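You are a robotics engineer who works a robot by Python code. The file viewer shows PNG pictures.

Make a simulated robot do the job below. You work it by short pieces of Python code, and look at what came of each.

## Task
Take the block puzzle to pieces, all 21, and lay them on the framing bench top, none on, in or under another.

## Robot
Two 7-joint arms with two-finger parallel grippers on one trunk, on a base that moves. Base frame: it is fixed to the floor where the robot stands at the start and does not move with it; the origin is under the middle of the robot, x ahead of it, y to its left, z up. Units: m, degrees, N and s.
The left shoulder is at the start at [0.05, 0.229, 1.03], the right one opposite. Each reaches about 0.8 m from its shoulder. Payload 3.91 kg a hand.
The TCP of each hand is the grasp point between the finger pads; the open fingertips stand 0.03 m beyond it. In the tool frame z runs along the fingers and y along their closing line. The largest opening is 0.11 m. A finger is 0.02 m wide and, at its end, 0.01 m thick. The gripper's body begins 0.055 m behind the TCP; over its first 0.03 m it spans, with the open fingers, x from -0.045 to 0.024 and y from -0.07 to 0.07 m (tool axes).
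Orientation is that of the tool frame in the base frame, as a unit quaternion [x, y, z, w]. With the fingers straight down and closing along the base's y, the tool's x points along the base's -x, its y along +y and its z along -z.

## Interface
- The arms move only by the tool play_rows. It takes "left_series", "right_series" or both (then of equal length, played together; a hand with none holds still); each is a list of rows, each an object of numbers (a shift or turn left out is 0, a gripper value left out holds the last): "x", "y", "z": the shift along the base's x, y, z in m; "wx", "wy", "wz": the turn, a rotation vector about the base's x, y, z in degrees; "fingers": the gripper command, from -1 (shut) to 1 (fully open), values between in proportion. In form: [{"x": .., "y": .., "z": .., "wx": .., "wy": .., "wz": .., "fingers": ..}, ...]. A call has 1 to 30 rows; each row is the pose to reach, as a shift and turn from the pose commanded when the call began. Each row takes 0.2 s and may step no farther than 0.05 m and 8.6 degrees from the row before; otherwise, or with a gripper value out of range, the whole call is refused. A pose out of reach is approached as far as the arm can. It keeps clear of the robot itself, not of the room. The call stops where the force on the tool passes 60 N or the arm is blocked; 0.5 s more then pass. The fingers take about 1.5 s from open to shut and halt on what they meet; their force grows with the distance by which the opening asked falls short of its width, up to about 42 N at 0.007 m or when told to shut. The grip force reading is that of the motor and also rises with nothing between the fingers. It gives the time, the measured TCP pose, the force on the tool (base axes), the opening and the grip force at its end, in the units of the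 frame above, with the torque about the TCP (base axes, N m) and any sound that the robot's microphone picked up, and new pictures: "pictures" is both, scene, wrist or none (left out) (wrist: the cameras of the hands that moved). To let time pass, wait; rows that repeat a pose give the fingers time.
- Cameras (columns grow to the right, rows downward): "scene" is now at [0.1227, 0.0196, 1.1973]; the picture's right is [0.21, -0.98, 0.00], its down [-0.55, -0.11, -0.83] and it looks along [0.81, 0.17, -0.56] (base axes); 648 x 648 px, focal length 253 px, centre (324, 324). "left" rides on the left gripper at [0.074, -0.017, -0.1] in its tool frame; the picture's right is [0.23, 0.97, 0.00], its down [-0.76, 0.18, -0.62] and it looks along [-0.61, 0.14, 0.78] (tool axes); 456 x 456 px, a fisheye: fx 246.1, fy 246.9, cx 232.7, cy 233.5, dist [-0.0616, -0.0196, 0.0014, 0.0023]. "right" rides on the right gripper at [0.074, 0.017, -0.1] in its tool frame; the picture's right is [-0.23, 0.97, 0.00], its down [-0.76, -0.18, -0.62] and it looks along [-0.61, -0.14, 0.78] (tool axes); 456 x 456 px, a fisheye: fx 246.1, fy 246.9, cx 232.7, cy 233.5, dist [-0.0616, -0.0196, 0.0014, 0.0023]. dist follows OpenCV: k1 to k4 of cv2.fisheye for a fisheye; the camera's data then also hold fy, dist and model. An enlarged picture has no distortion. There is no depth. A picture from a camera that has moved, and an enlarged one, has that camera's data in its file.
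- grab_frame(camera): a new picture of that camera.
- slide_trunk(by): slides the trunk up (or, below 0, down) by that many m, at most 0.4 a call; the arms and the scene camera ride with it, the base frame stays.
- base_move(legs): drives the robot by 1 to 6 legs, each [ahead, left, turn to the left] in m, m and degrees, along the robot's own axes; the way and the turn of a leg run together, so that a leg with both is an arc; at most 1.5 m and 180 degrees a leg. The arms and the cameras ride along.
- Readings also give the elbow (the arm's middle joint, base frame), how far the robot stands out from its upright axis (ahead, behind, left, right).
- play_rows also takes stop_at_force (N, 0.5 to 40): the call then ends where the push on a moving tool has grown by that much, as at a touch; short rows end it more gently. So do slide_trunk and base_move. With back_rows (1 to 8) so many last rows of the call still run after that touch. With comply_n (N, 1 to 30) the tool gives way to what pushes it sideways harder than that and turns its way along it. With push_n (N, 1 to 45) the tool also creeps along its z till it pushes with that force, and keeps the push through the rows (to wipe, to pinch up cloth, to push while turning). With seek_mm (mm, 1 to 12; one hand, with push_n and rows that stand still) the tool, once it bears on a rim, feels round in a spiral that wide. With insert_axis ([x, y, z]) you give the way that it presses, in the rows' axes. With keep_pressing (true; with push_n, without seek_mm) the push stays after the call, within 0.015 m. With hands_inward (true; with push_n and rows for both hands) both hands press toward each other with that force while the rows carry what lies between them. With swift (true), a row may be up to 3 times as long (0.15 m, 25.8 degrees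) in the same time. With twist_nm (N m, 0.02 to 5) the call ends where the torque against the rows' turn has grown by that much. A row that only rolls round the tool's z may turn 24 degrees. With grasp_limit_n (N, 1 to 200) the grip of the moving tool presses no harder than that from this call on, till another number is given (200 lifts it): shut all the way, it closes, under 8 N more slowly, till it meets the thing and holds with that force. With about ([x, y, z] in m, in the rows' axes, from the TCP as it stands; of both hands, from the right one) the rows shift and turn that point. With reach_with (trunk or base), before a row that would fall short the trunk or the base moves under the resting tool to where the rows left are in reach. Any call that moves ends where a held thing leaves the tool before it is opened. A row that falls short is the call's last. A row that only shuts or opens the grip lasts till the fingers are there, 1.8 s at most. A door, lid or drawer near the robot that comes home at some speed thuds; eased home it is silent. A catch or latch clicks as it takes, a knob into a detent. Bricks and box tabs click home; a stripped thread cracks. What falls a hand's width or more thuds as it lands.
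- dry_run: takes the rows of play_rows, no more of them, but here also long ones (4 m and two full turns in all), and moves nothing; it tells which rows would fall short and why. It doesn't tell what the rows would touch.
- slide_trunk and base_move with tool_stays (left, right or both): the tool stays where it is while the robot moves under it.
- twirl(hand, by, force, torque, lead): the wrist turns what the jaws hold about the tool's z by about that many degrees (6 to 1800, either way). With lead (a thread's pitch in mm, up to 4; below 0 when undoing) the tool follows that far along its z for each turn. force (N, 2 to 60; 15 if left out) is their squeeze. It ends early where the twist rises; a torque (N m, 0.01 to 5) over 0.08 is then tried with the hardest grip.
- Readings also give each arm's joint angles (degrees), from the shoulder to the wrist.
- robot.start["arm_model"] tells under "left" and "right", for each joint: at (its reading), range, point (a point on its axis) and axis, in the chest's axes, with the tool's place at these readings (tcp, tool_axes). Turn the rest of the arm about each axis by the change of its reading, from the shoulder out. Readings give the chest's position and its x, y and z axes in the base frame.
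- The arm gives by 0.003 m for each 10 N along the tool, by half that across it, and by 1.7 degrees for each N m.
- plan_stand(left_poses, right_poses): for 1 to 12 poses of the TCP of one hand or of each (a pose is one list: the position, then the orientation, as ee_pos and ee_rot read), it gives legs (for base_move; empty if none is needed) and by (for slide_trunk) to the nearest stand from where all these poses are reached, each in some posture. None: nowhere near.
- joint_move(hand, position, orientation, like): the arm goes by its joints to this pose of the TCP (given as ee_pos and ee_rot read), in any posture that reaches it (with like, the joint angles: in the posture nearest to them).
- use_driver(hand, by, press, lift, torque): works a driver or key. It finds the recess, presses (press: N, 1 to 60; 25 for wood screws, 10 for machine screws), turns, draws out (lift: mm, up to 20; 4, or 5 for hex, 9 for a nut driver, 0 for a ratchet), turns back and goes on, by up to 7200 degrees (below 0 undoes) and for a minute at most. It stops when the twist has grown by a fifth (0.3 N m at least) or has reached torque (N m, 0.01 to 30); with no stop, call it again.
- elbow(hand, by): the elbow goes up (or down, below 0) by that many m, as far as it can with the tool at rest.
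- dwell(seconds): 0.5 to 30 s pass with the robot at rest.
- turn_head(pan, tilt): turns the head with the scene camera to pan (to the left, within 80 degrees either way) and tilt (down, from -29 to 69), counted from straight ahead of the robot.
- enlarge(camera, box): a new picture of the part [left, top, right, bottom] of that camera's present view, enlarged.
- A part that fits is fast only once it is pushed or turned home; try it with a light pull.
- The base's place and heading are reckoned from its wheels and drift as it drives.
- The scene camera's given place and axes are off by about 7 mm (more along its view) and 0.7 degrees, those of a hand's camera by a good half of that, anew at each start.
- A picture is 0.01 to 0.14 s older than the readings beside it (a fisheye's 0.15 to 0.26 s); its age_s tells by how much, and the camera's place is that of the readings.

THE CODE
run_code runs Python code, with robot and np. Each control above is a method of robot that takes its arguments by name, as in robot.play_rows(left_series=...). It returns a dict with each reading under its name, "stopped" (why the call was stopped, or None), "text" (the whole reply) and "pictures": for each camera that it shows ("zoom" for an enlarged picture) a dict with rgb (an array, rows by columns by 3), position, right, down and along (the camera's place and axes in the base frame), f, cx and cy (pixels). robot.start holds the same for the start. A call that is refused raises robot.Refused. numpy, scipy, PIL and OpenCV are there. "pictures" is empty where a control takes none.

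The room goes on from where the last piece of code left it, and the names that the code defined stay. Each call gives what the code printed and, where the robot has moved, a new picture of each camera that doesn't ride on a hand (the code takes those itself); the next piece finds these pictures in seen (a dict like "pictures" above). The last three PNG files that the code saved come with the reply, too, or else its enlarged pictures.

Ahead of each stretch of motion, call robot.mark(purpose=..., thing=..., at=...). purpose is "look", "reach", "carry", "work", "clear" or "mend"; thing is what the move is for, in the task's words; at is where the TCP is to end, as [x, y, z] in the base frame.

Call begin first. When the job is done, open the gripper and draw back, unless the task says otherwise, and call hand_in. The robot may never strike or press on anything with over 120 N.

Request:
begin()

```text
The code runs in /workdir/runs/start0.
time_s: 0.0
left_ee_pos: [0.4438, 0.183, 1.0667]
left_ee_rot: [0.0, 1.0, 0.0, 0.0]
left_wrist_force: [-1.0, -0.4, -1.0]
left_ft_torque: [0.01, 0.03, 0.01]
left_width: 0.1097
left_gripper_force: 0.1
left_joint angles: [110.1, 37.9, -76.2, 90.9, 107.9, -115.2, 59.0]
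left_elbow: [0.2904, 0.4024, 1.1241]
right_ee_pos: [0.4004, -0.1138, 1.1043]
right_ee_rot: [0.0, 1.0, 0.001, 0.0]
right_wrist_force: [-0.3, -0.3, -0.1]
right_ft_torque: [-0.03, -0.01, -0.02]
right_width: 0.1102
right_gripper_force: 0.0
right_joint angles: [116.3, 28.9, -75.2, 91.5, -63.8, 115.2, -108.4]
right_elbow: [0.2997, -0.3604, 1.1598]
trunk travel left (down, up): [-0.25, 0.253]
robot x, y, heading: [0.0024, 0.002, 0.2]
stands out: [0.491, 0.295, 0.473, 0.43]
chest position: [-0.0002, -0.0005, 1.0304]
chest axes: [[1.0, 0.0, 0.0], [0.0, 1.0, 0.0], [0.0, 0.0, 1.0]]
head pan, tilt: [11.9, 33.9]
at 0 s; pictures: scene
```

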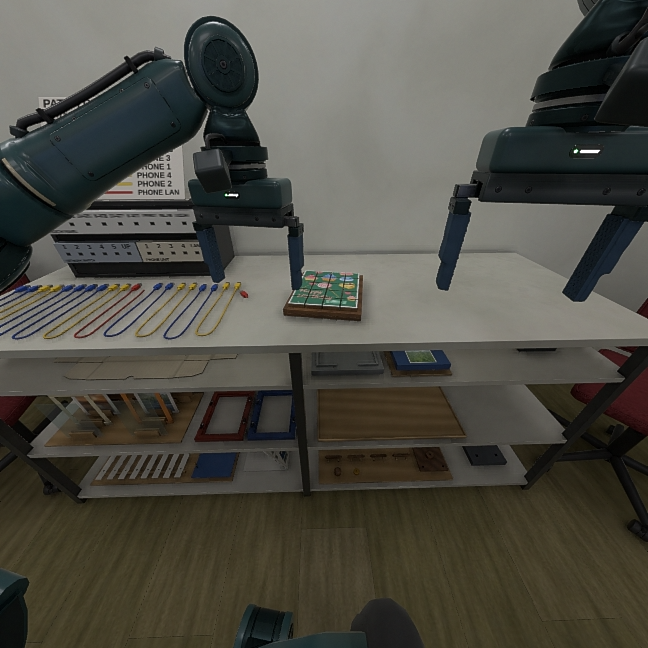

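```python
from PIL import Image
print(robot.start.keys())
s=robot.start['pictures']['scene']
print({k:v for k,v in s.items() if k!='rgb'})
r=robot.enlarge(camera='scene',box=[270,245,380,355])
z=r['pictures']['zoom']; print({k:v for k,v in z.items() if k!='rgb'}); print(z['rgb'].shape)
Image.fromarray(z['rgb']).save('z0.png')
for c in ['left','right']:
    r=robot.grab_frame(camera=c)
    p=r['pictures'][c]; print({k:v for k,v in p.items() if k!='rgb'})
    Image.fromarray(p['rgb']).resize((912,912),Image.LANCZOS).save(c+'.png')
print(robot.start['arm_model'])
```

```text
dict_keys(['stopped', 'text', 'time_s', 'left_ee_pos', 'left_ee_rot', 'left_wrist_force', 'left_ft_torque', 'left_width', 'left_gripper_force', 'left_joint angles', 'left_elbow', 'right_ee_pos', 'right_ee_rot', 'right_wrist_force', 'right_ft_torque', 'right_width', 'right_gripper_force', 'right_joint angles', 'right_elbow', 'trunk travel left (down, up)', 'robot x, y, heading', 'stands out', 'chest position', 'chest axes', 'head pan, tilt', 'pictures', 'arm_model'])
{'position': array([0.1227, 0.0196, 1.1973]), 'right': array([ 0.2054, -0.9787,  0.    ]), 'down': array([-0.5464, -0.1147, -0.8296]), 'along': array([ 0.8119,  0.1704, -0.5583]), 'f': 253.1, 'cx': 324.0, 'cy': 324.0, 'age_s': 0.04}
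{'position': array([0.1227, 0.0196, 1.1973]), 'right': array([ 0.2054, -0.9787,  0.    ]), 'down': array([-0.5464, -0.1147, -0.8296]), 'along': array([ 0.8119,  0.1704, -0.5583]), 'f': 1491.2, 'cx': 318.1, 'cy': 465.4, 'age_s': 0.04}
(648, 648, 3)
{'position': array([0.3712, 0.1656, 1.167 ]), 'right': array([-2.277e-01,  9.737e-01,  4.000e-04]), 'down': array([0.7613, 0.1778, 0.6235]), 'along': array([ 0.6071,  0.1422, -0.7818]), 'f': 246.1, 'cx': 232.7, 'cy': 233.5, 'fy': 246.9, 'dist': array([-0.0616, -0.0196,  0.0014,  0.0023]), 'model': 'fisheye', 'age_s': 0.183}
{'position': array([ 0.3279, -0.0952,  1.2066]), 'right': array([ 2.264e-01,  9.741e-01, -6.000e-04]), 'down': array([ 0.7626, -0.1769,  0.6222]), 'along': array([ 0.6059, -0.1413, -0.7829]), 'f': 246.1, 'cx': 232.7, 'cy': 233.5, 'fy': 246.9, 'dist': array([-0.0616, -0.0196,  0.0014,  0.0023]), 'model': 'fisheye', 'age_s': 0.188}
{'left': {'at': [110.08, 37.89, -76.16, 90.88, 107.87, -115.17, 58.99], 'range': [[-66.0, 170.0], [-23.0, 147.0], [-147.0, 147.0], [2.0, 144.0], [-164.0, 164.0], [-115.0, 115.0], [-172.0, 172.0]], 'point': [[0.05, 0.1646, 0.0], [0.05, 0.229, 0.0], [0.1189, 0.2861, 0.0252], [0.2893, 0.4041, 0.0926], [0.3491, 0.3417, 0.139], [0.4442, 0.1834, 0.2257], [0.4442, 0.1834, 0.1707]], 'axis': [[0.0, -1.0, 0.0], [-0.3434, 0.0, 0.9392], [-0.7412, -0.6142, -0.271], [0.4714, -0.1888, -0.8615], [-0.4664, 0.7756, -0.4252], [-0.857, -0.5153, 0.0001], [0.0001, 0.0, 1.0]], 'slides': [False, False, False, False, False, False, False], 'tcp': [0.4442, 0.1834, 0.0357], 'tool_axes': [[-1.0, -0.0001, 0.0001], [-0.0001, 1.0, 0.0], [-0.0001, 0.0, -1.0]]}, 'right': {'at': [116.32, 28.93, -75.24, 91.54, -63.79, 115.16, -108.37], 'range': [[-66.0, 170.0], [-23.0, 147.0], [-147.0, 147.0], [2.0, 144.0], [-164.0, 164.0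], [-115.0, 115.0], [-172.0, 172.0]], 'point': [[0.05, -0.1646, 0.0], [0.05, -0.229, 0.0], [0.123, -0.274, 0.0361], [0.2993, -0.362, 0.129], [0.3425, -0.2888, 0.1778], [0.4007, -0.1136, 0.2646], [0.4007, -0.1136, 0.2096]], 'axis': [[0.0, -1.0, 0.0], [0.4434, 0.0, -0.8963], [0.7844, -0.4838, 0.3881], [-0.5393, -0.2229, 0.8121], [0.2852, 0.859, 0.4252], [-0.9491, 0.315, 0.0002], [-0.0002, 0.0001, -1.0]], 'slides': [False, False, False, False, False, False, False], 'tcp': [0.4007, -0.1136, 0.0746], 'tool_axes': [[-1.0, -0.0002, 0.0002], [-0.0002, 1.0, 0.0001], [-0.0002, 0.0001, -1.0]]}}
at 0 s; pictures: z0.png, left.png, right.png
```

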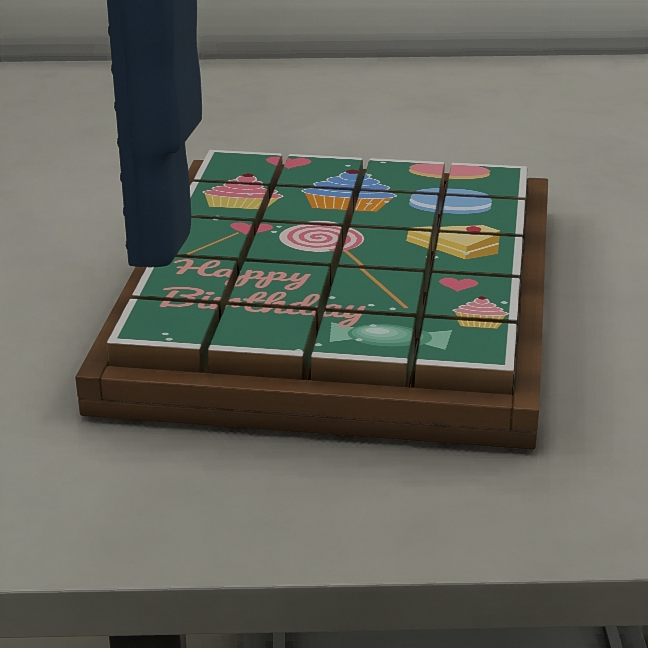

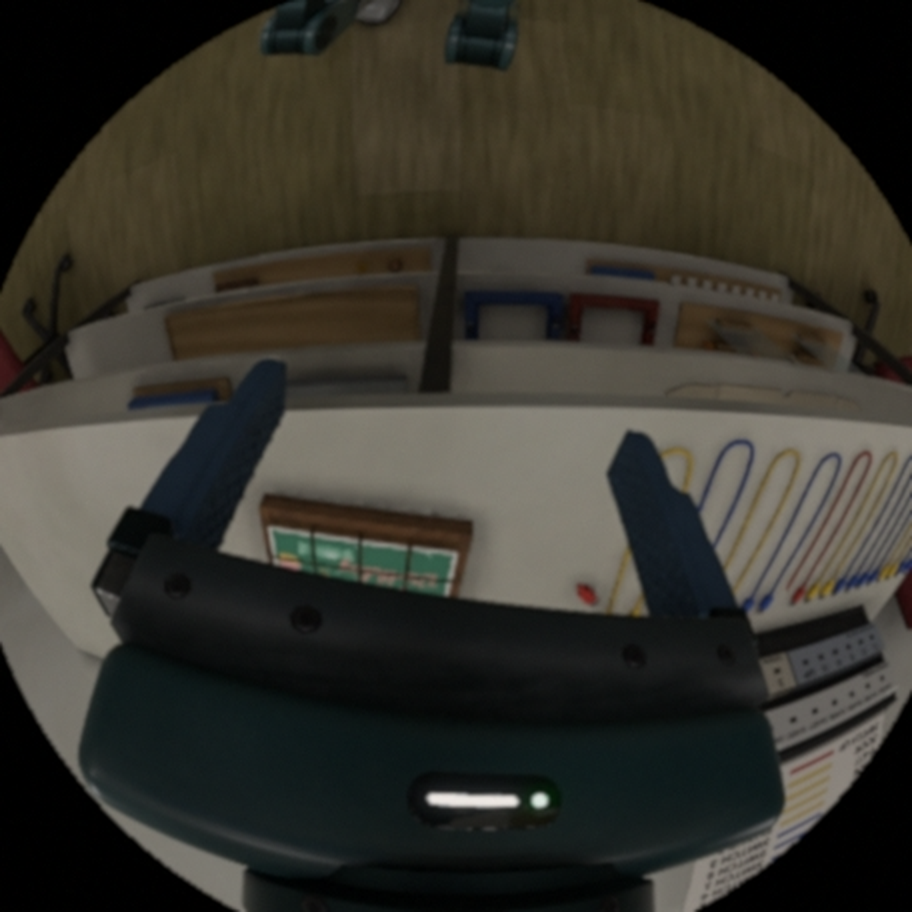

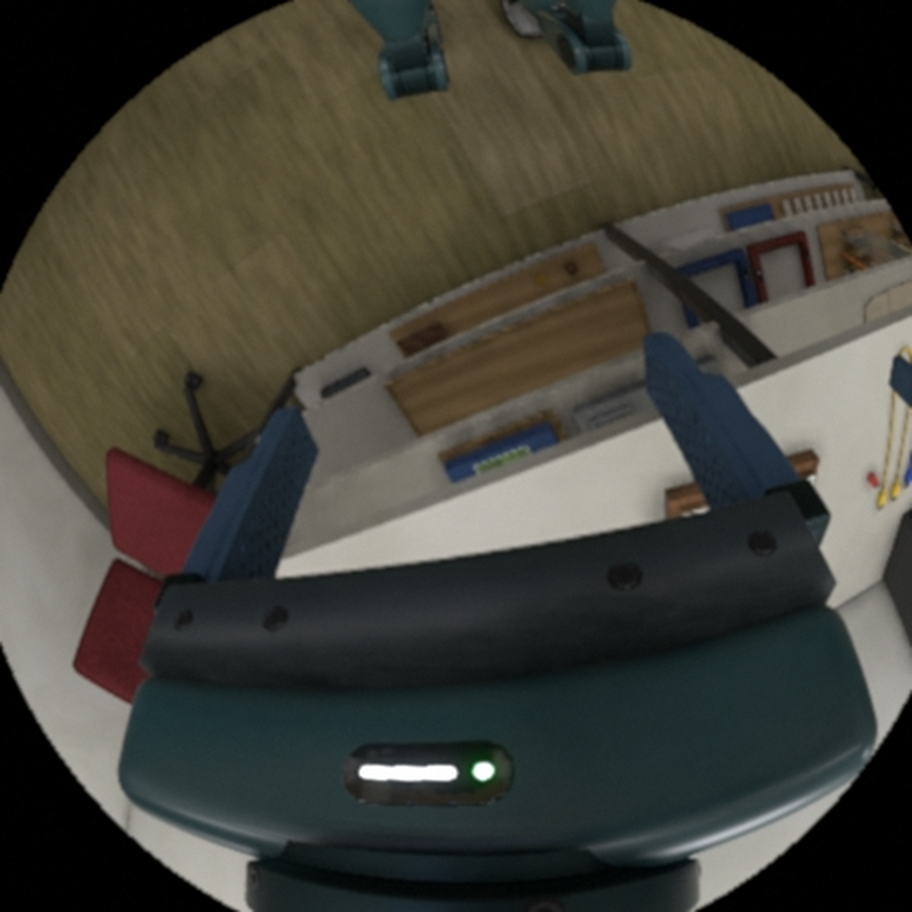

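```python
import cv2, pickle
def save(p,name,scale=1):
    im=Image.fromarray(p['rgb'])
    if scale!=1: im=im.resize((int(im.width*scale),int(im.height*scale)),Image.LANCZOS)
    im.save(name)
def cam(p): return {k:v for k,v in p.items() if k!='rgb'}
Z0=z
r=robot.enlarge(camera='left',box=[110,200,260,350]); ZL=r['pictures']['zoom']; print(cam(ZL),ZL['rgb'].shape); save(ZL,'zl.png',2)
save(Z0,'z0.png',2)
r=robot.enlarge(camera='right',box=[310,190,430,310]); ZR=r['pictures']['zoom']; print(cam(ZR),ZR['rgb'].shape); save(ZR,'zr.png',2)
```

```text
{'position': array([0.3712, 0.1656, 1.167 ]), 'right': array([-2.277e-01,  9.737e-01,  4.000e-04]), 'down': array([0.7613, 0.1778, 0.6235]), 'along': array([ 0.6071,  0.1422, -0.7818]), 'f': 608.4, 'cx': 381.2, 'cy': 93.9, 'age_s': 0.183} (456, 456, 3)
{'position': array([ 0.3279, -0.0952,  1.2066]), 'right': array([ 2.264e-01,  9.741e-01, -6.000e-04]), 'down': array([ 0.7626, -0.1769,  0.6222]), 'along': array([ 0.6059, -0.1413, -0.7829]), 'f': 510.9, 'cx': -167.4, 'cy': 172.3, 'age_s': 0.188} (456, 456, 3)
at 0 s; pictures: zl.png, z0.png, zr.png
```

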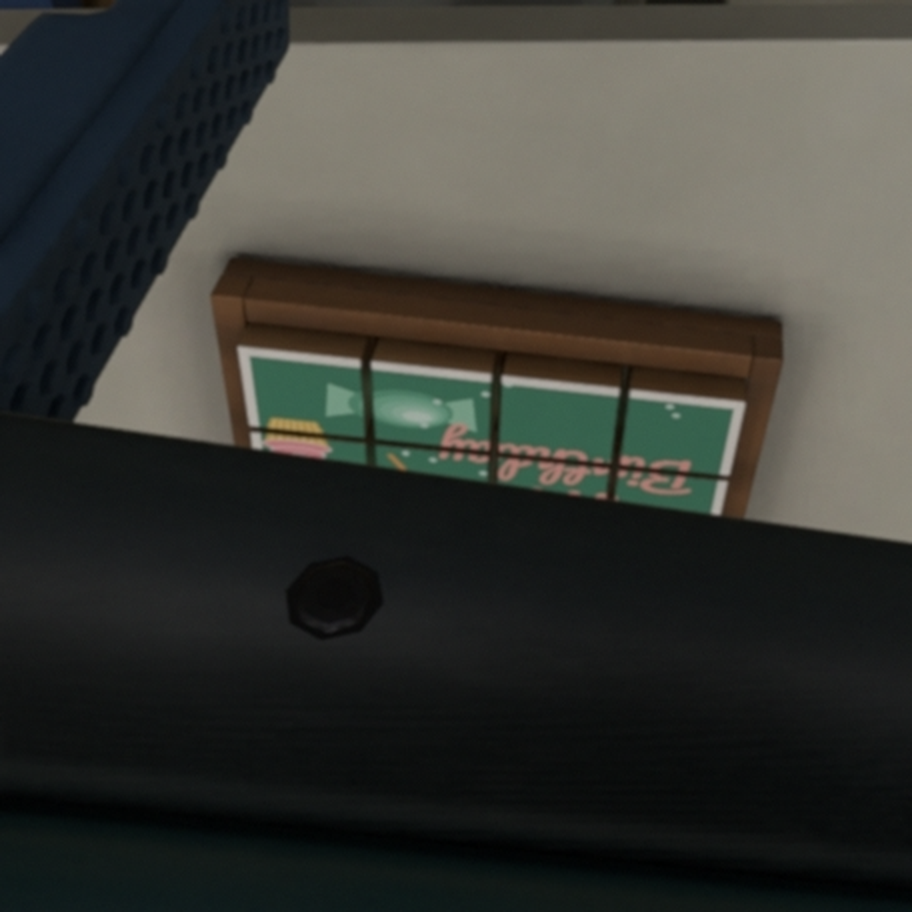

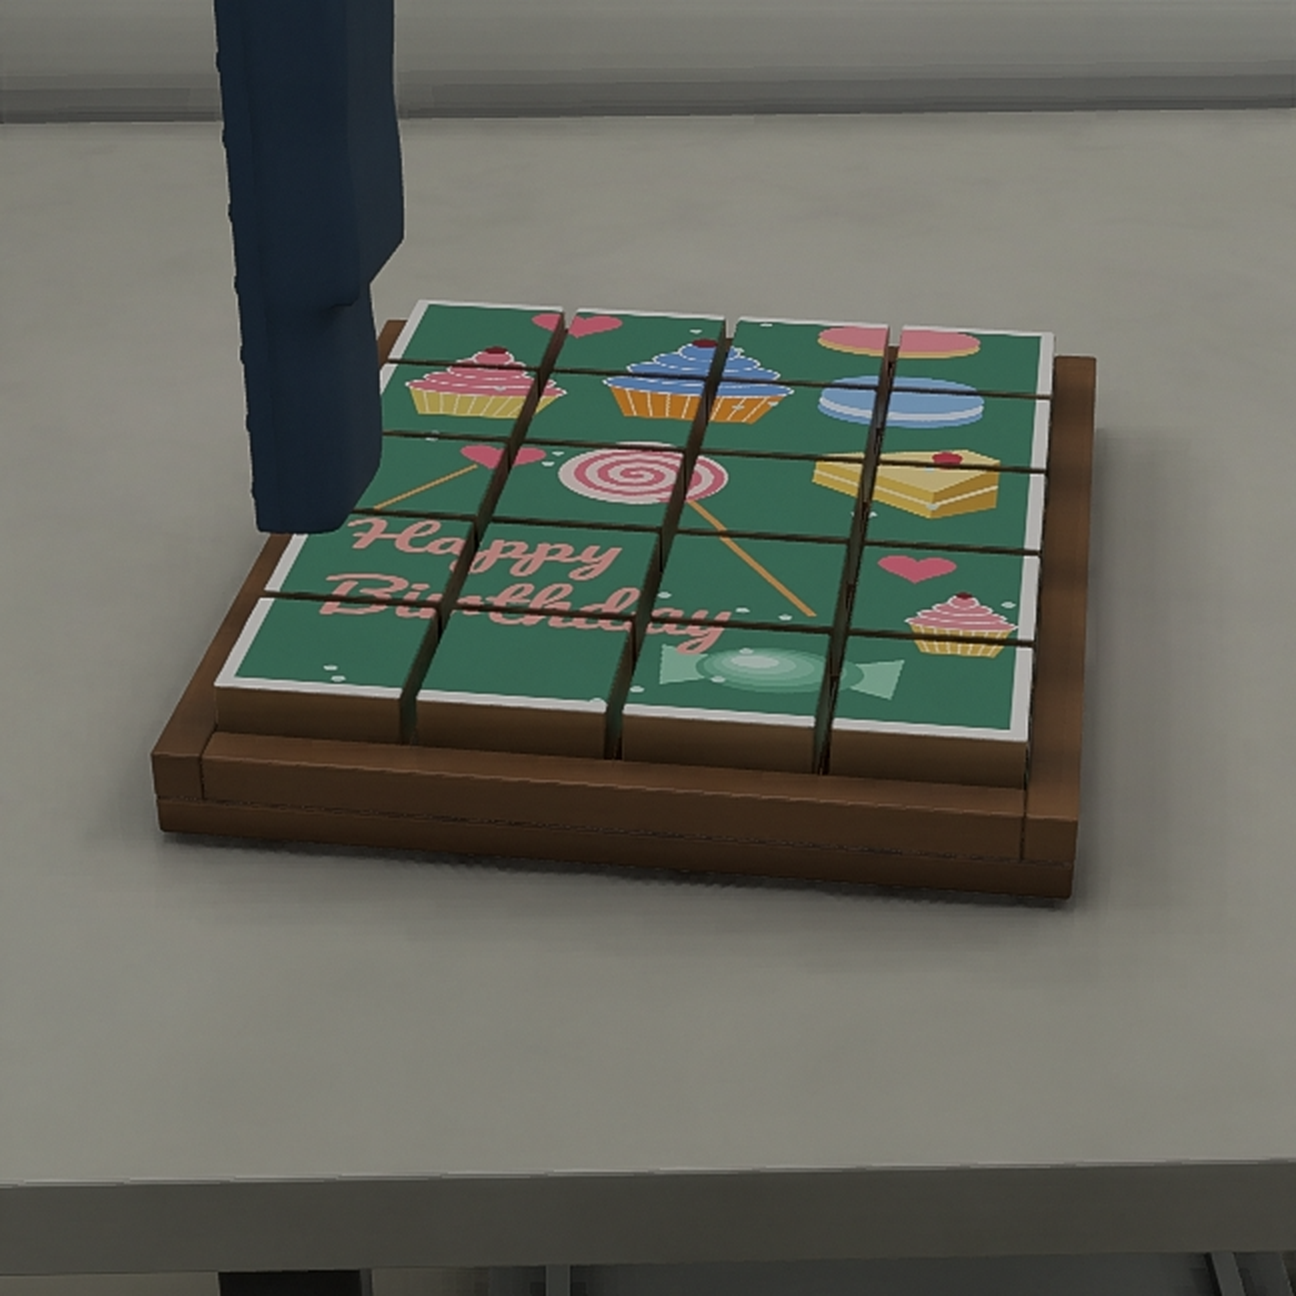

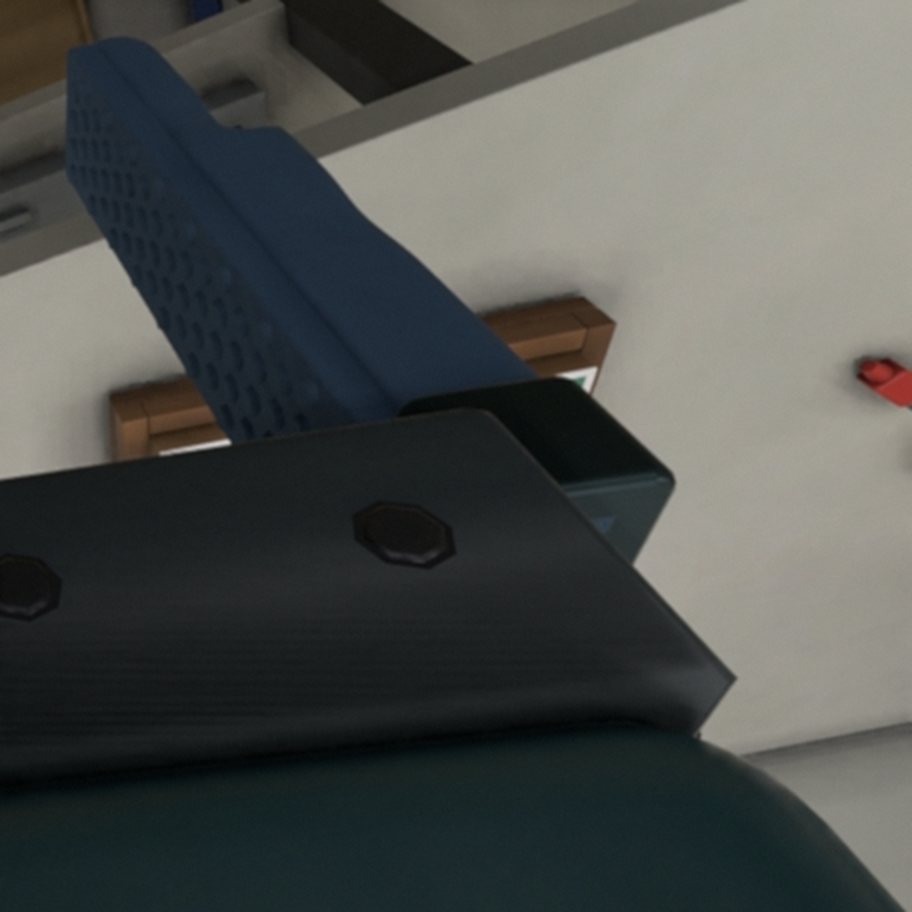

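```python
def ray(p,u,v):
    if p.get('model')=='fisheye':
        K=np.array([[p['f'],0,p['cx']],[0,p['fy'],p['cy']],[0,0,1]])
        n=cv2.fisheye.undistortPoints(np.array([[[u,v]]],float),K,np.array(p['dist']))[0,0]
    else: n=[(u-p['cx'])/p['f'],(v-p['cy'])/p['f']]
    d=p['right']*n[0]+p['down']*n[1]+p['along']
    return np.array(p['position']),d/np.linalg.norm(d)
def tri(rs):
    A=np.zeros((3,3));b=np.zeros(3)
    for o,d in rs:
        M=np.eye(3)-np.outer(d,d);A+=M;b+=M@o
    X=np.linalg.solve(A,b)
    return X,[round(float(np.linalg.norm((np.eye(3)-np.outer(d,d))@(X-o)))*1000,1) for o,d in rs]
def onz(p,u,v,z):
    o,d=ray(p,u,v);return o+d*(z-o[2])/d[2]
def proj(p,X):
    X=np.atleast_2d(X)-p['position']
    c=np.stack([X@p['right'],X@p['down'],X@p['along']],1)
    if p.get('model')=='fisheye':
        K=np.array([[p['f'],0,p['cx']],[0,p['fy'],p['cy']],[0,0,1]])
        return cv2.fisheye.distortPoints((c[:,:2]/c[:,2:]).reshape(-1,1,2),K,np.array(p['dist'])).reshape(-1,2)
    return c[:,:2]/c[:,2:]*p['f']+[p['cx'],p['cy']]
np.set_printoptions(precision=4,suppress=True)
pts={'bFL':[(217,685),(745,402),(597,367)],'bFR':[(1029,740),(237,346),(159,452)],
'tFL':[(151,756),(781,358),(615,323)],'tFR':[(1078,821),(213,295),(112,421)],
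'uFL':[(160,831),(780,322),(583,297)],'uFR':[(1071,898),(235,258),(110,395)]}
for k,v in pts.items():
    rs=[ray(p,u/2,w/2) for p,(u,w) in zip([Z0,ZL,ZR],v)]
    print(k,*tri(rs),tri(rs[1:])[0])
```

```text
bFL [0.7056 0.2408 0.8575] [4.6, 6.2, 2.0] [0.7001 0.2365 0.8656]
bFR [0.7188 0.0546 0.8568] [4.0, 5.6, 3.1] [0.7156 0.0554 0.8619]
tFL [0.693  0.2527 0.8443] [5.3, 6.7, 1.8] [0.6866 0.2469 0.854 ]
tFR [0.7142 0.0404 0.8381] [2.4, 5.9, 3.7] [0.7121 0.0407 0.8416]
uFL [0.6942 0.2531 0.8233] [5.6, 7.1, 2.2] [0.6873 0.247  0.8343]
uFR [0.7107 0.0424 0.8211] [4.8, 5.7, 3.7] [0.7069 0.0438 0.8276]
at 0 s; pictures: none, as the robot has not moved
```

```python
S0=robot.start['pictures']['scene']
for zt in (0.857,0.865):
    print('zt',zt)
    for n,(u,v) in dict(FL=(217,685),FR=(1029,740),BR=(1054,333),BL=(418,300),r0b=(1033,643),r1f=(1034,637),r1b=(1040,552),r2b=(1046,471),r3b=(1050,398)).items():
        print(n,onz(Z0,u/2,v/2,zt))
zb=0.825
print('edge',onz(Z0,0,1183/2,zb),onz(Z0,647,1160/2,zb),'back',onz(Z0,0,62,zb),onz(Z0,647,55,zb))
for uv in [(0,350),(300,344),(647,338),(520,253),(647,322),(245,294),(200,335),(232,276)]:
    print(uv,onz(S0,*uv,zb))
L0=robot.grab_frame(camera='left')['pictures']['left'];R0=robot.grab_frame(camera='right')['pictures']['right']
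print('wheel',tri([ray(L0,482/2,66/2),ray(R0,600/2,70/2)]),tri([ray(L0,290/2,52/2),ray(R0,415/2,95/2)]))
print('edge L',[onz(L0,u/2,v/2,zb) for u,v in [(450,405),(300,410),(700,410)]])
r=robot.enlarge(camera='scene',box=[200,540,440,648]); save(r['pictures']['zoom'],'base.png')
r=robot.enlarge(camera='scene',box=[330,180,648,498]); save(r['pictures']['zoom'],'rightside.png',1.5)
r=robot.enlarge(camera='scene',box=[170,200,320,350]); save(r['pictures']['zoom'],'leftside.png',1.5)
```

```text
zt 0.857
FL [0.6979 0.2401 0.857 ]
FR [0.7113 0.0525 0.857 ]
BR [0.9475 0.0685 0.857 ]
BL [0.9338 0.2563 0.857 ]
r0b [0.7574 0.0561 0.857 ]
r1f [0.7604 0.0561 0.857 ]
r1b [0.8057 0.059  0.857 ]
r2b [0.8536 0.062  0.857 ]
r3b [0.9011 0.0653 0.857 ]
zt 0.865
FL [0.6843 0.2349 0.865 ]
FR [0.6975 0.0517 0.865 ]
BR [0.9282 0.0673 0.865 ]
BL [0.9147 0.2507 0.865 ]
r0b [0.7425 0.0552 0.865 ]
r1f [0.7454 0.0553 0.865 ]
r1b [0.7897 0.0581 0.865 ]
r2b [0.8364 0.061  0.865 ]
r3b [0.8828 0.0642 0.865 ]
edge [0.5503 0.2385 0.825 ] [ 0.6106 -0.0129  0.825 ] back [1.144 0.477 0.825] [1.2595 0.0039 0.825 ]
(0, 350) [0.4078 0.8362 0.825 ]
(300, 344) [0.5698 0.1713 0.825 ]
(647, 338) [ 0.7659 -0.6489  0.825 ]
(520, 253) [ 1.4083 -0.6154  0.825 ]
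(647, 322) [ 0.8503 -0.7076  0.825 ]
(245, 294) [0.7804 0.4158 0.825 ]
(200, 335) [0.5534 0.4236 0.825 ]
(232, 276) [0.9034 0.5283 0.825 ]
wheel (array([0.215 , 0.1574, 0.3811]), [6.0, 6.0]) (array([ 0.2184, -0.1507,  0.3994]), [4.2, 4.2])
edge L [array([0.5771, 0.201 , 0.825 ]), array([0.6085, 0.0762, 0.825 ]), array([0.5256, 0.4176, 0.825 ])]
at 0 s; pictures: base.png, rightside.png, leftside.png
```

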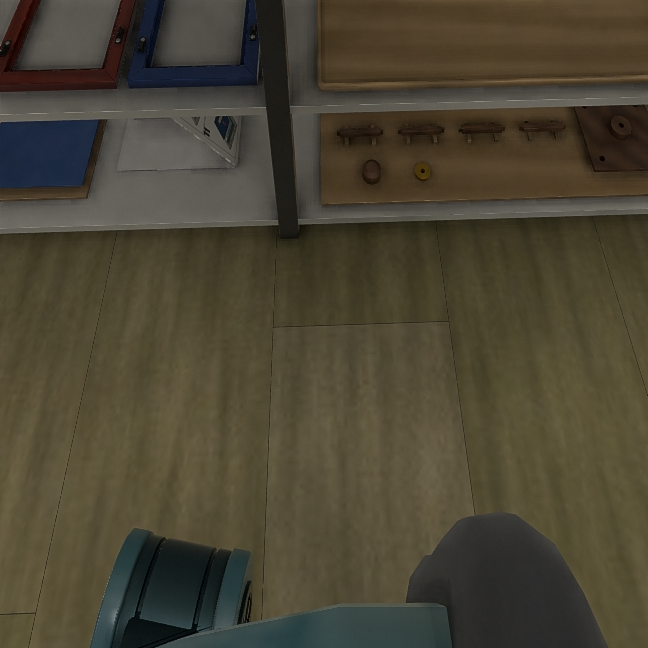

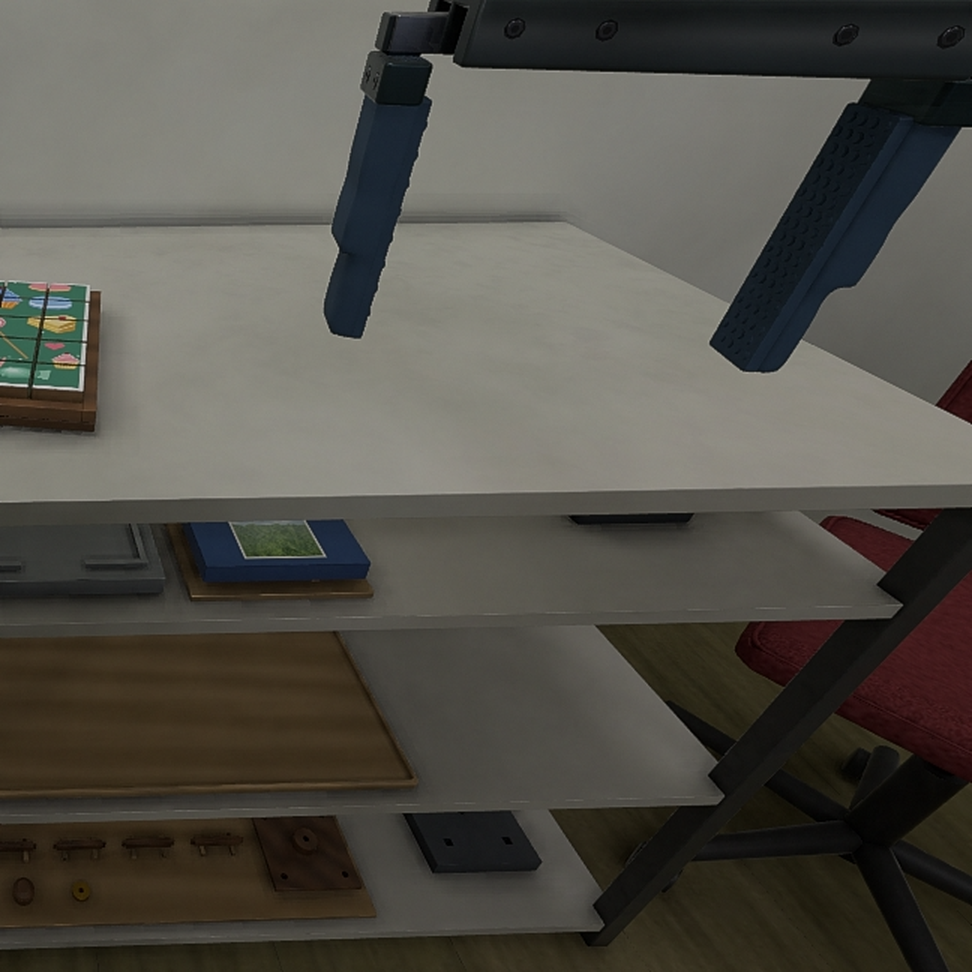

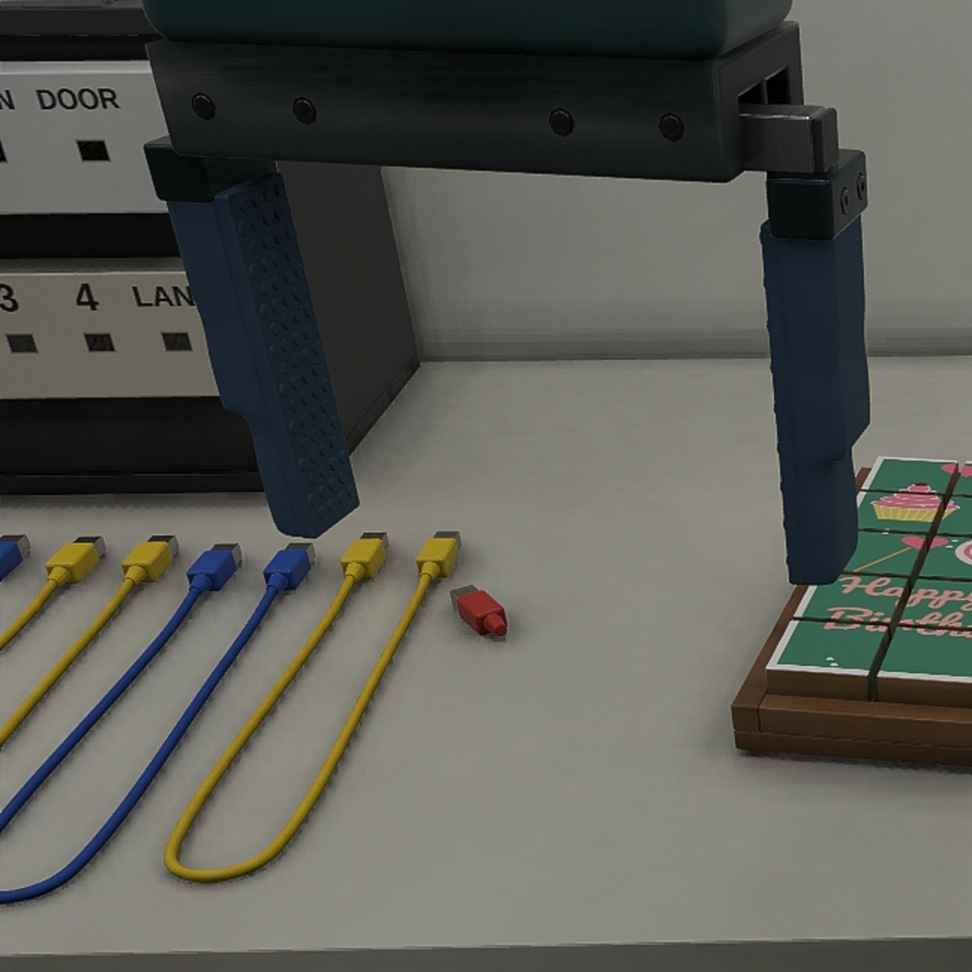

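```python
from scipy.spatial.transform import Rotation as Rot
print('leg foot',onz(S0,308,498,0),onz(S0,527,489,0),onz(S0,80,502,0))
n=np.array([.972,.235,0])
for uv in [(308,498),(527,489),(80,502)]: print(onz(S0,*uv,0)@n)
for zz in (0.05,0.1,0.15,0.2): print('wheel top',zz,onz(S0,385,598,zz))
print('knee',onz(S0,265,606,0.39))
im=np.hstack([L0['rgb'][:70,110:290],R0['rgb'][:70,160:340]]); Image.fromarray(im).resize((1440,280),Image.LANCZOS).save('b.png')
def Q(yaw,pitch=0):
    # fingers down, closing along y turned by yaw; pitch>0 points the fingers forward
    return (Rot.from_euler('z',yaw,degrees=True)*Rot.from_euler('y',-pitch,degrees=True)*Rot.from_quat([0,1,0,0]))
for pitch in (0,15,25):
    q=list(Q(4,pitch).as_quat())
    P=[[0.71,0.22,0.876]+q,[0.91,0.23,0.876]+q,[0.95,0.23,0.876]+q,[0.92,0.09,0.876]+q,[0.70,-0.05,0.85]+q,[0.88,-0.05,0.85]+q,[0.74,-0.3,0.85]+q,[0.9,-0.3,0.85]+q]
    print(pitch,robot.plan_stand(right_poses=P)['text'])
    print(pitch,'L',robot.plan_stand(left_poses=P)['text'])
```

```text
leg foot [0.5717 0.1824 0.    ] [ 0.7985 -0.7313  0.    ] [0.3635 1.1031 0.    ]
0.5985768263501152
0.6043314529149441
0.6125434498415343
wheel top 0.05 [ 0.3353 -0.1298  0.05  ]
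wheel top 0.1 [ 0.326  -0.1233  0.1   ]
wheel top 0.15 [ 0.3168 -0.1168  0.15  ]
wheel top 0.2 [ 0.3075 -0.1103  0.2   ]
knee [0.2072 0.167  0.39  ]
0 legs: [[0.3, 0.0, 0.0], [0.0, 0.0, 90.0]]
by: -0.1
0 L legs: [[0.3, 0.0, 0.0], [0.0, 0.0, -60.0]]
by: 0.1
15 legs: [[0.225, 0.075, 0.0], [0.0, 0.0, 60.0]]
by: 0.1
15 L legs: [[0.3, -0.15, 0.0], [0.0, 0.0, -30.0]]
by: 0.1
25 legs: [[0.3, 0.0, 0.0], [0.0, 0.0, 60.0]]
by: 0.2
25 L legs: [[0.3, -0.15, 0.0], [0.0, 0.0, -15.0]]
by: 0.0
at 0 s; pictures: scene, b.png
```

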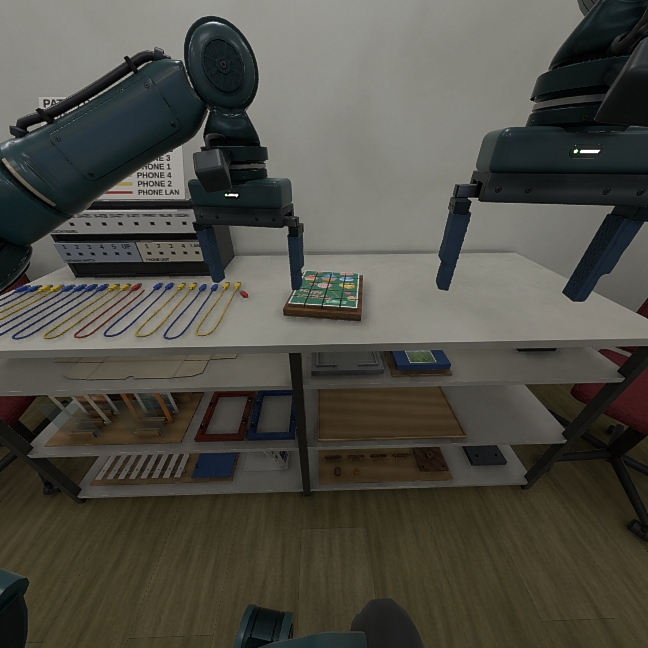

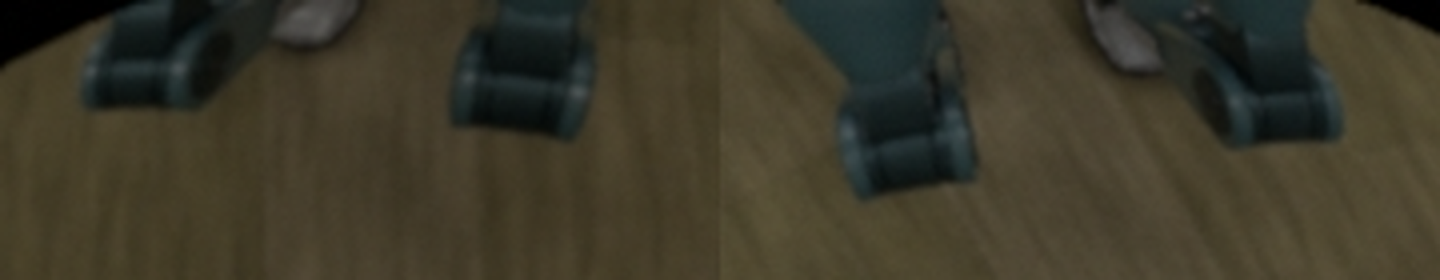

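```python
print('grey',tri([ray(L0,187,11),ray(R0,266,18)]))
g=tri([ray(L0,187,11),ray(R0,266,18)])[0]
print(proj(S0,g),proj(S0,[0.218,-0.151,0.39]),proj(S0,[0.215,0.157,0.39]))
from scipy.optimize import least_squares
AM=robot.start['arm_model']['right']
def fk(q,M=AM):
    R=np.eye(3);t=np.zeros(3);pts=[]
    for i in range(7):
        a=np.array(M['axis'][i]);p=np.array(M['point'][i])
        pts.append(R@p+t)
        Ri=Rot.from_rotvec(a/np.linalg.norm(a)*np.radians(q[i]-M['at'][i])).as_matrix()
        t=R@(p-Ri@p)+t;R=R@Ri
    return R@np.array(M['tcp'])+t,R@np.array(M['tool_axes']).T,pts
def ik(p,R,q0):
    lo,hi=np.array(AM['range']).T
    def f(q):
        a,b,_=fk(q);return np.r_[(a-p)*1000,Rot.from_matrix(b@R.T).as_rotvec()*300,(q-q0)*0.002]
    s=least_squares(f,np.clip(q0,lo+1,hi-1),bounds=(lo,hi));return s.x,np.linalg.norm(s.fun[:6])
H=13.6
nB=np.array([np.cos(np.radians(H)),np.sin(np.radians(H)),0]);tB=np.array([-nB[1],nB[0],0])
def B(d,l,z): return nB*(d+0.596)+tB*l+np.array([0,0,z])
def test(dc,lc,hd,by):
    c=B(dc,lc,1.03+by);Rb=Rot.from_euler('z',hd,degrees=True)
    for nm,p,yaw,pit in [('r0c0',B(.14,.045,.876),4,0),('r0c3',B(.115,-.095,.876),4,0),('r4c0',B(.335,.013,.876),4,12),('backpush',B(.365,-.085,.876),4,20),('r4c2',B(.32,-.08,.876),4,10),
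       ('near',B(.05,-.225,.866),H,0),('nearR',B(.05,-.44,.866),H,0),('mid',B(.17,-.44,.866),H,0),('farR',B(.29,-.45,.866),H,12)]:
        q,e=ik(Rb.inv().apply(p-c),(Rb.inv()*Q(yaw,pit)).as_matrix(),np.array(AM['at']))
        print(nm,np.round(q),round(e,1))
print(B(-.28,.05,0));test(-.28,.05,H,0.1)
```

```text
grey (array([0.1943, 0.0205, 0.585 ]), [16.2, 16.2])
[[332.7617 620.4612]] [[418.6125 647.2007]] [[270.7518 602.2118]]
[0.2954 0.1229 0.    ]
r0c0 [ 85.  16. -96.  96. -96.  84. -90.] 0.0
r0c3 [ 84.  43. -95. 115. -98.  83. -97.] 0.0
r4c0 [  87.    5.  -99.   52.  -97.   74. -121.] 0.0
backpush [  87.   18. -100.   61. -104.   67. -123.] 0.0
r4c2 [  87.   21.  -97.   66.  -98.   75. -123.] 0.0
near [  85.   72. -101.  130. -101.   79. -121.] 0.0
nearR [  90.   95. -104.  108.  -94.   77. -166.] 0.0
mid [  86.   73.  -98.   83.  -90.   78. -170.] 0.0
farR [  86.   59.  -99.   64.  -90.   65. -172.] 21.5
at 0 s; pictures: none, as the robot has not moved
```

```python
robot.mark(purpose='reach',thing='block puzzle',at=[0.71,0.11,1.204])
r=robot.slide_trunk(by=0.1)
print(r['stopped'],r['stands out'])
r=robot.base_move(legs=[[0.303,0.085,13.4]])
print(r['text'])
robot.mark(purpose='look',thing='block puzzle',at=list(r['right_ee_pos']))
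r=robot.turn_head(pan=-22,tilt=45)
print(r['text'])
for c in ['left','right']:
    save(robot.grab_frame(camera=c)['pictures'][c],c+'.png',2)
```

```text
None [0.491, 0.295, 0.472, 0.429]
time_s: 4.2
left_ee_pos: [0.6827, 0.403, 1.1646]
left_ee_rot: [-0.119, 0.993, 0.0, 0.0]
left_wrist_force: [0.4, -0.2, 0.8]
left_ft_torque: [0.04, -0.02, -0.02]
left_width: 0.1097
left_gripper_force: 0.1
left_joint angles: [110.3, 37.7, -76.1, 90.6, 108.0, -115.4, 58.9]
left_elbow: [0.4773, 0.5813, 1.2237]
right_ee_pos: [0.7102, 0.1045, 1.2043]
right_ee_rot: [-0.118, 0.993, -0.001, 0.0]
right_wrist_force: [-0.3, -1.1, 1.2]
right_ft_torque: [0.0, 0.01, 0.01]
right_width: 0.1102
right_gripper_force: 0.0
right_joint angles: [116.6, 28.8, -75.2, 91.0, -63.7, 115.5, -108.5]
right_elbow: [0.6675, -0.1621, 1.2574]
trunk travel left (down, up): [-0.347, 0.156]
robot x, y, heading: [0.2937, 0.1192, 13.3]
stands out: [0.491, 0.295, 0.472, 0.429]
chest position: [0.2938, 0.1199, 1.1279]
chest axes: [[0.9719, 0.2354, -0.0003], [-0.2354, 0.9719, -0.0002], [0.0003, 0.0002, 1.0]]
head pan, tilt: [11.9, 33.9]
time_s: 5.6
left_ee_pos: [0.6828, 0.4031, 1.1649]
left_ee_rot: [-0.119, 0.993, 0.0, 0.0]
left_wrist_force: [1.5, 0.0, 0.3]
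left_ft_torque: [-0.05, 0.0, 0.02]
left_width: 0.1097
left_gripper_force: 0.0
left_joint angles: [110.3, 37.7, -76.1, 90.5, 108.0, -115.4, 58.9]
left_elbow: [0.4806, 0.579, 1.221]
right_ee_pos: [0.7104, 0.1045, 1.2044]
right_ee_rot: [-0.118, 0.993, -0.001, 0.0]
right_wrist_force: [-0.6, -0.3, -0.3]
right_ft_torque: [0.0, 0.0, 0.01]
right_width: 0.1102
right_gripper_force: 0.0
right_joint angles: [116.6, 28.8, -75.2, 91.0, -63.7, 115.5, -108.6]
right_elbow: [0.6683, -0.1615, 1.2559]
trunk travel left (down, up): [-0.347, 0.156]
robot x, y, heading: [0.2941, 0.1194, 13.3]
stands out: [0.491, 0.295, 0.472, 0.429]
chest position: [0.294, 0.1199, 1.1279]
chest axes: [[0.9719, 0.2355, 0.0], [-0.2355, 0.9719, 0.0], [0.0, 0.0, 1.0]]
head pan, tilt: [-22.0, 45.0]
at 6 s; pictures: scene, left.png, right.png
```

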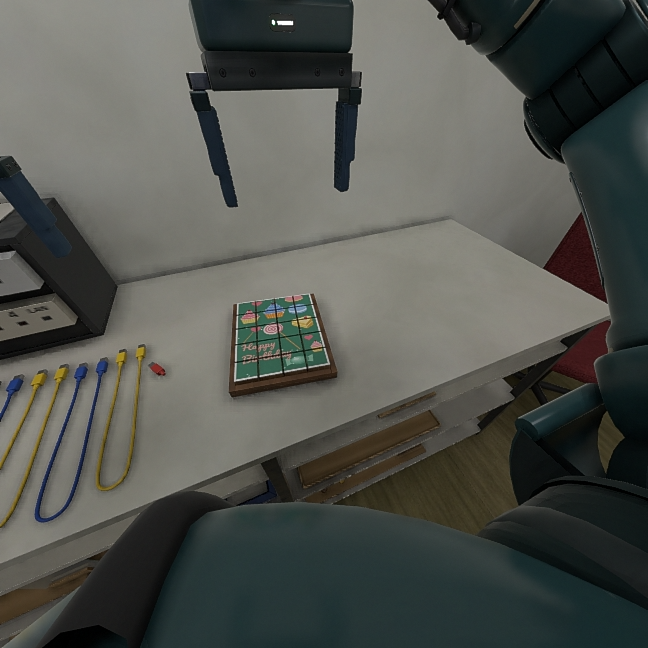

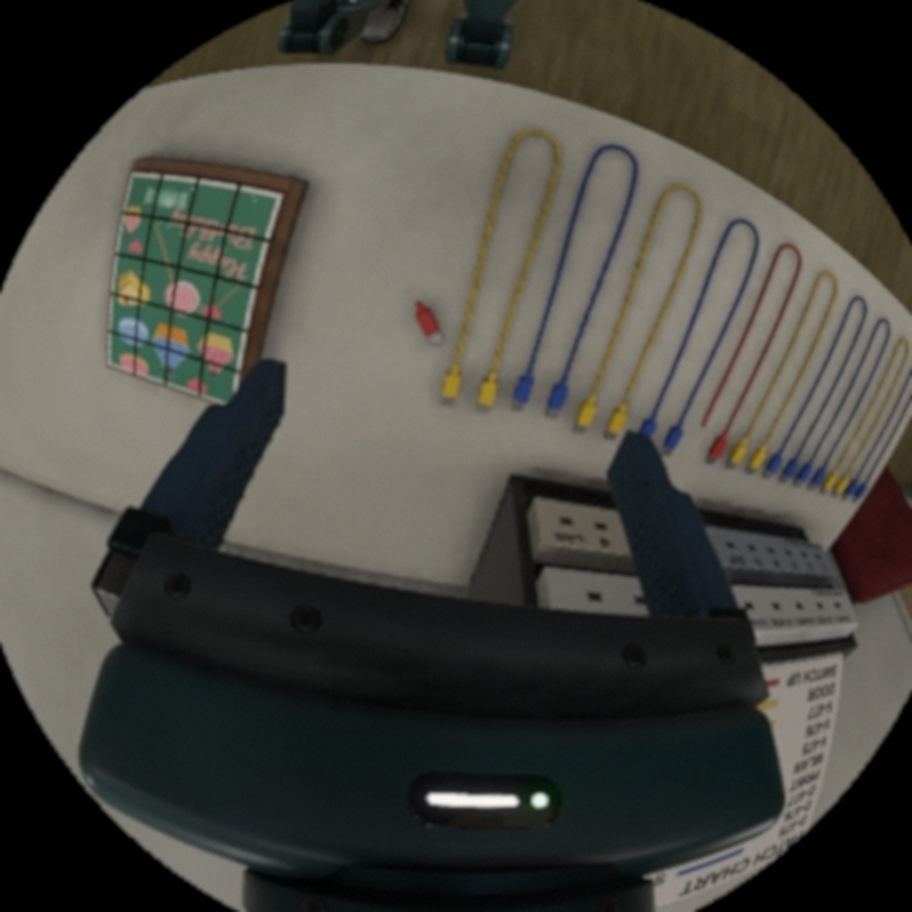

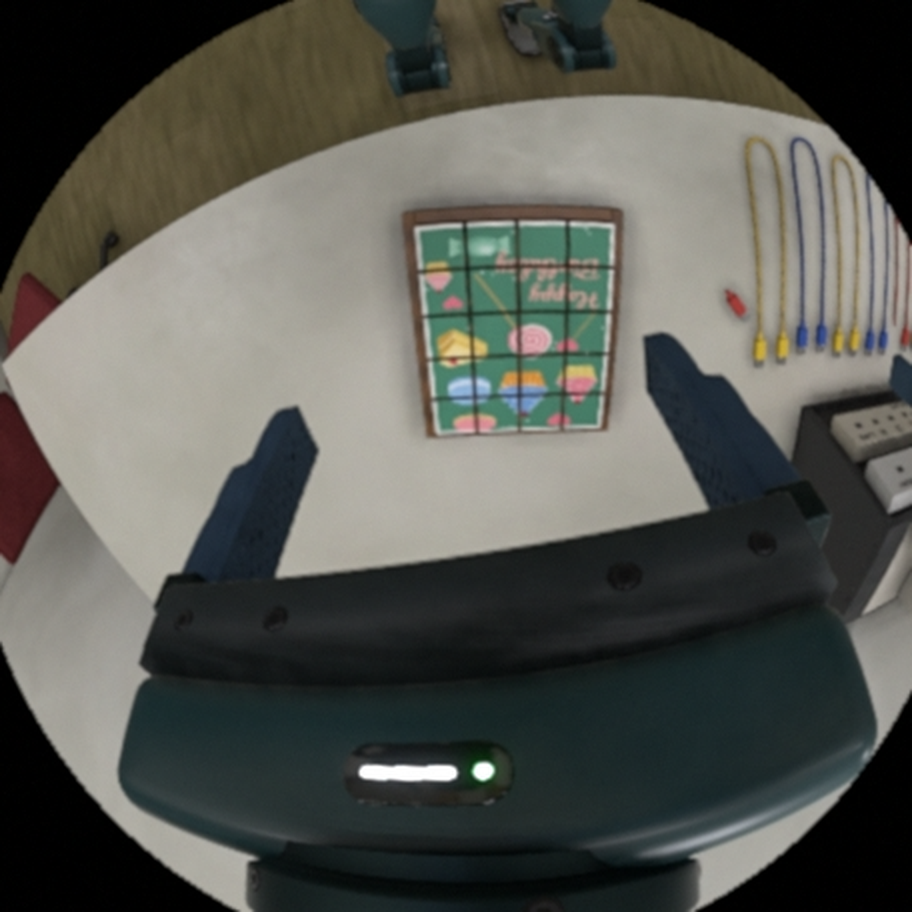

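```python
def zoom(c,box): return robot.enlarge(camera=c,box=[int(b) for b in box])['pictures']['zoom']
ZS1=zoom('scene',[222,284,344,406]);ZR1=zoom('right',[194,96,322,224]);ZL1=zoom('left',[40,72,172,204])
st1=robot.grab_frame(camera='right')
print(st1.keys())
for z_,n_ in ((ZS1,'zs'),(ZR1,'zr'),(ZL1,'zl')):
    print(cam(z_)); save(z_,n_+'.png',2)
```

```text
dict_keys(['stopped', 'text', 'taken', 'pictures'])
{'position': array([0.4093, 0.1135, 1.2771]), 'right': array([-0.1461, -0.9893,  0.    ]), 'down': array([-0.6989,  0.1032, -0.7077]), 'along': array([ 0.7001, -0.1034, -0.7065]), 'f': 1344.5, 'cx': 541.8, 'cy': 212.5, 'age_s': 0.02}
{'position': array([0.6354, 0.1037, 1.3063]), 'right': array([-0.0082,  1.    , -0.0012]), 'down': array([0.782 , 0.0072, 0.6232]), 'along': array([ 0.6232,  0.0042, -0.782 ]), 'f': 702.6, 'cx': 134.7, 'cy': 483.0, 'age_s': 0.201}
{'position': array([0.6165, 0.3676, 1.2666]), 'right': array([-0.4522,  0.8919,  0.    ]), 'down': array([0.6982, 0.3539, 0.6223]), 'along': array([ 0.555 ,  0.2815, -0.7828]), 'f': 225.6, 'cx': 483.6, 'cy': 483.6, 'age_s': 0.196}
at 6 s; pictures: zs.png, zr.png, zl.png
```

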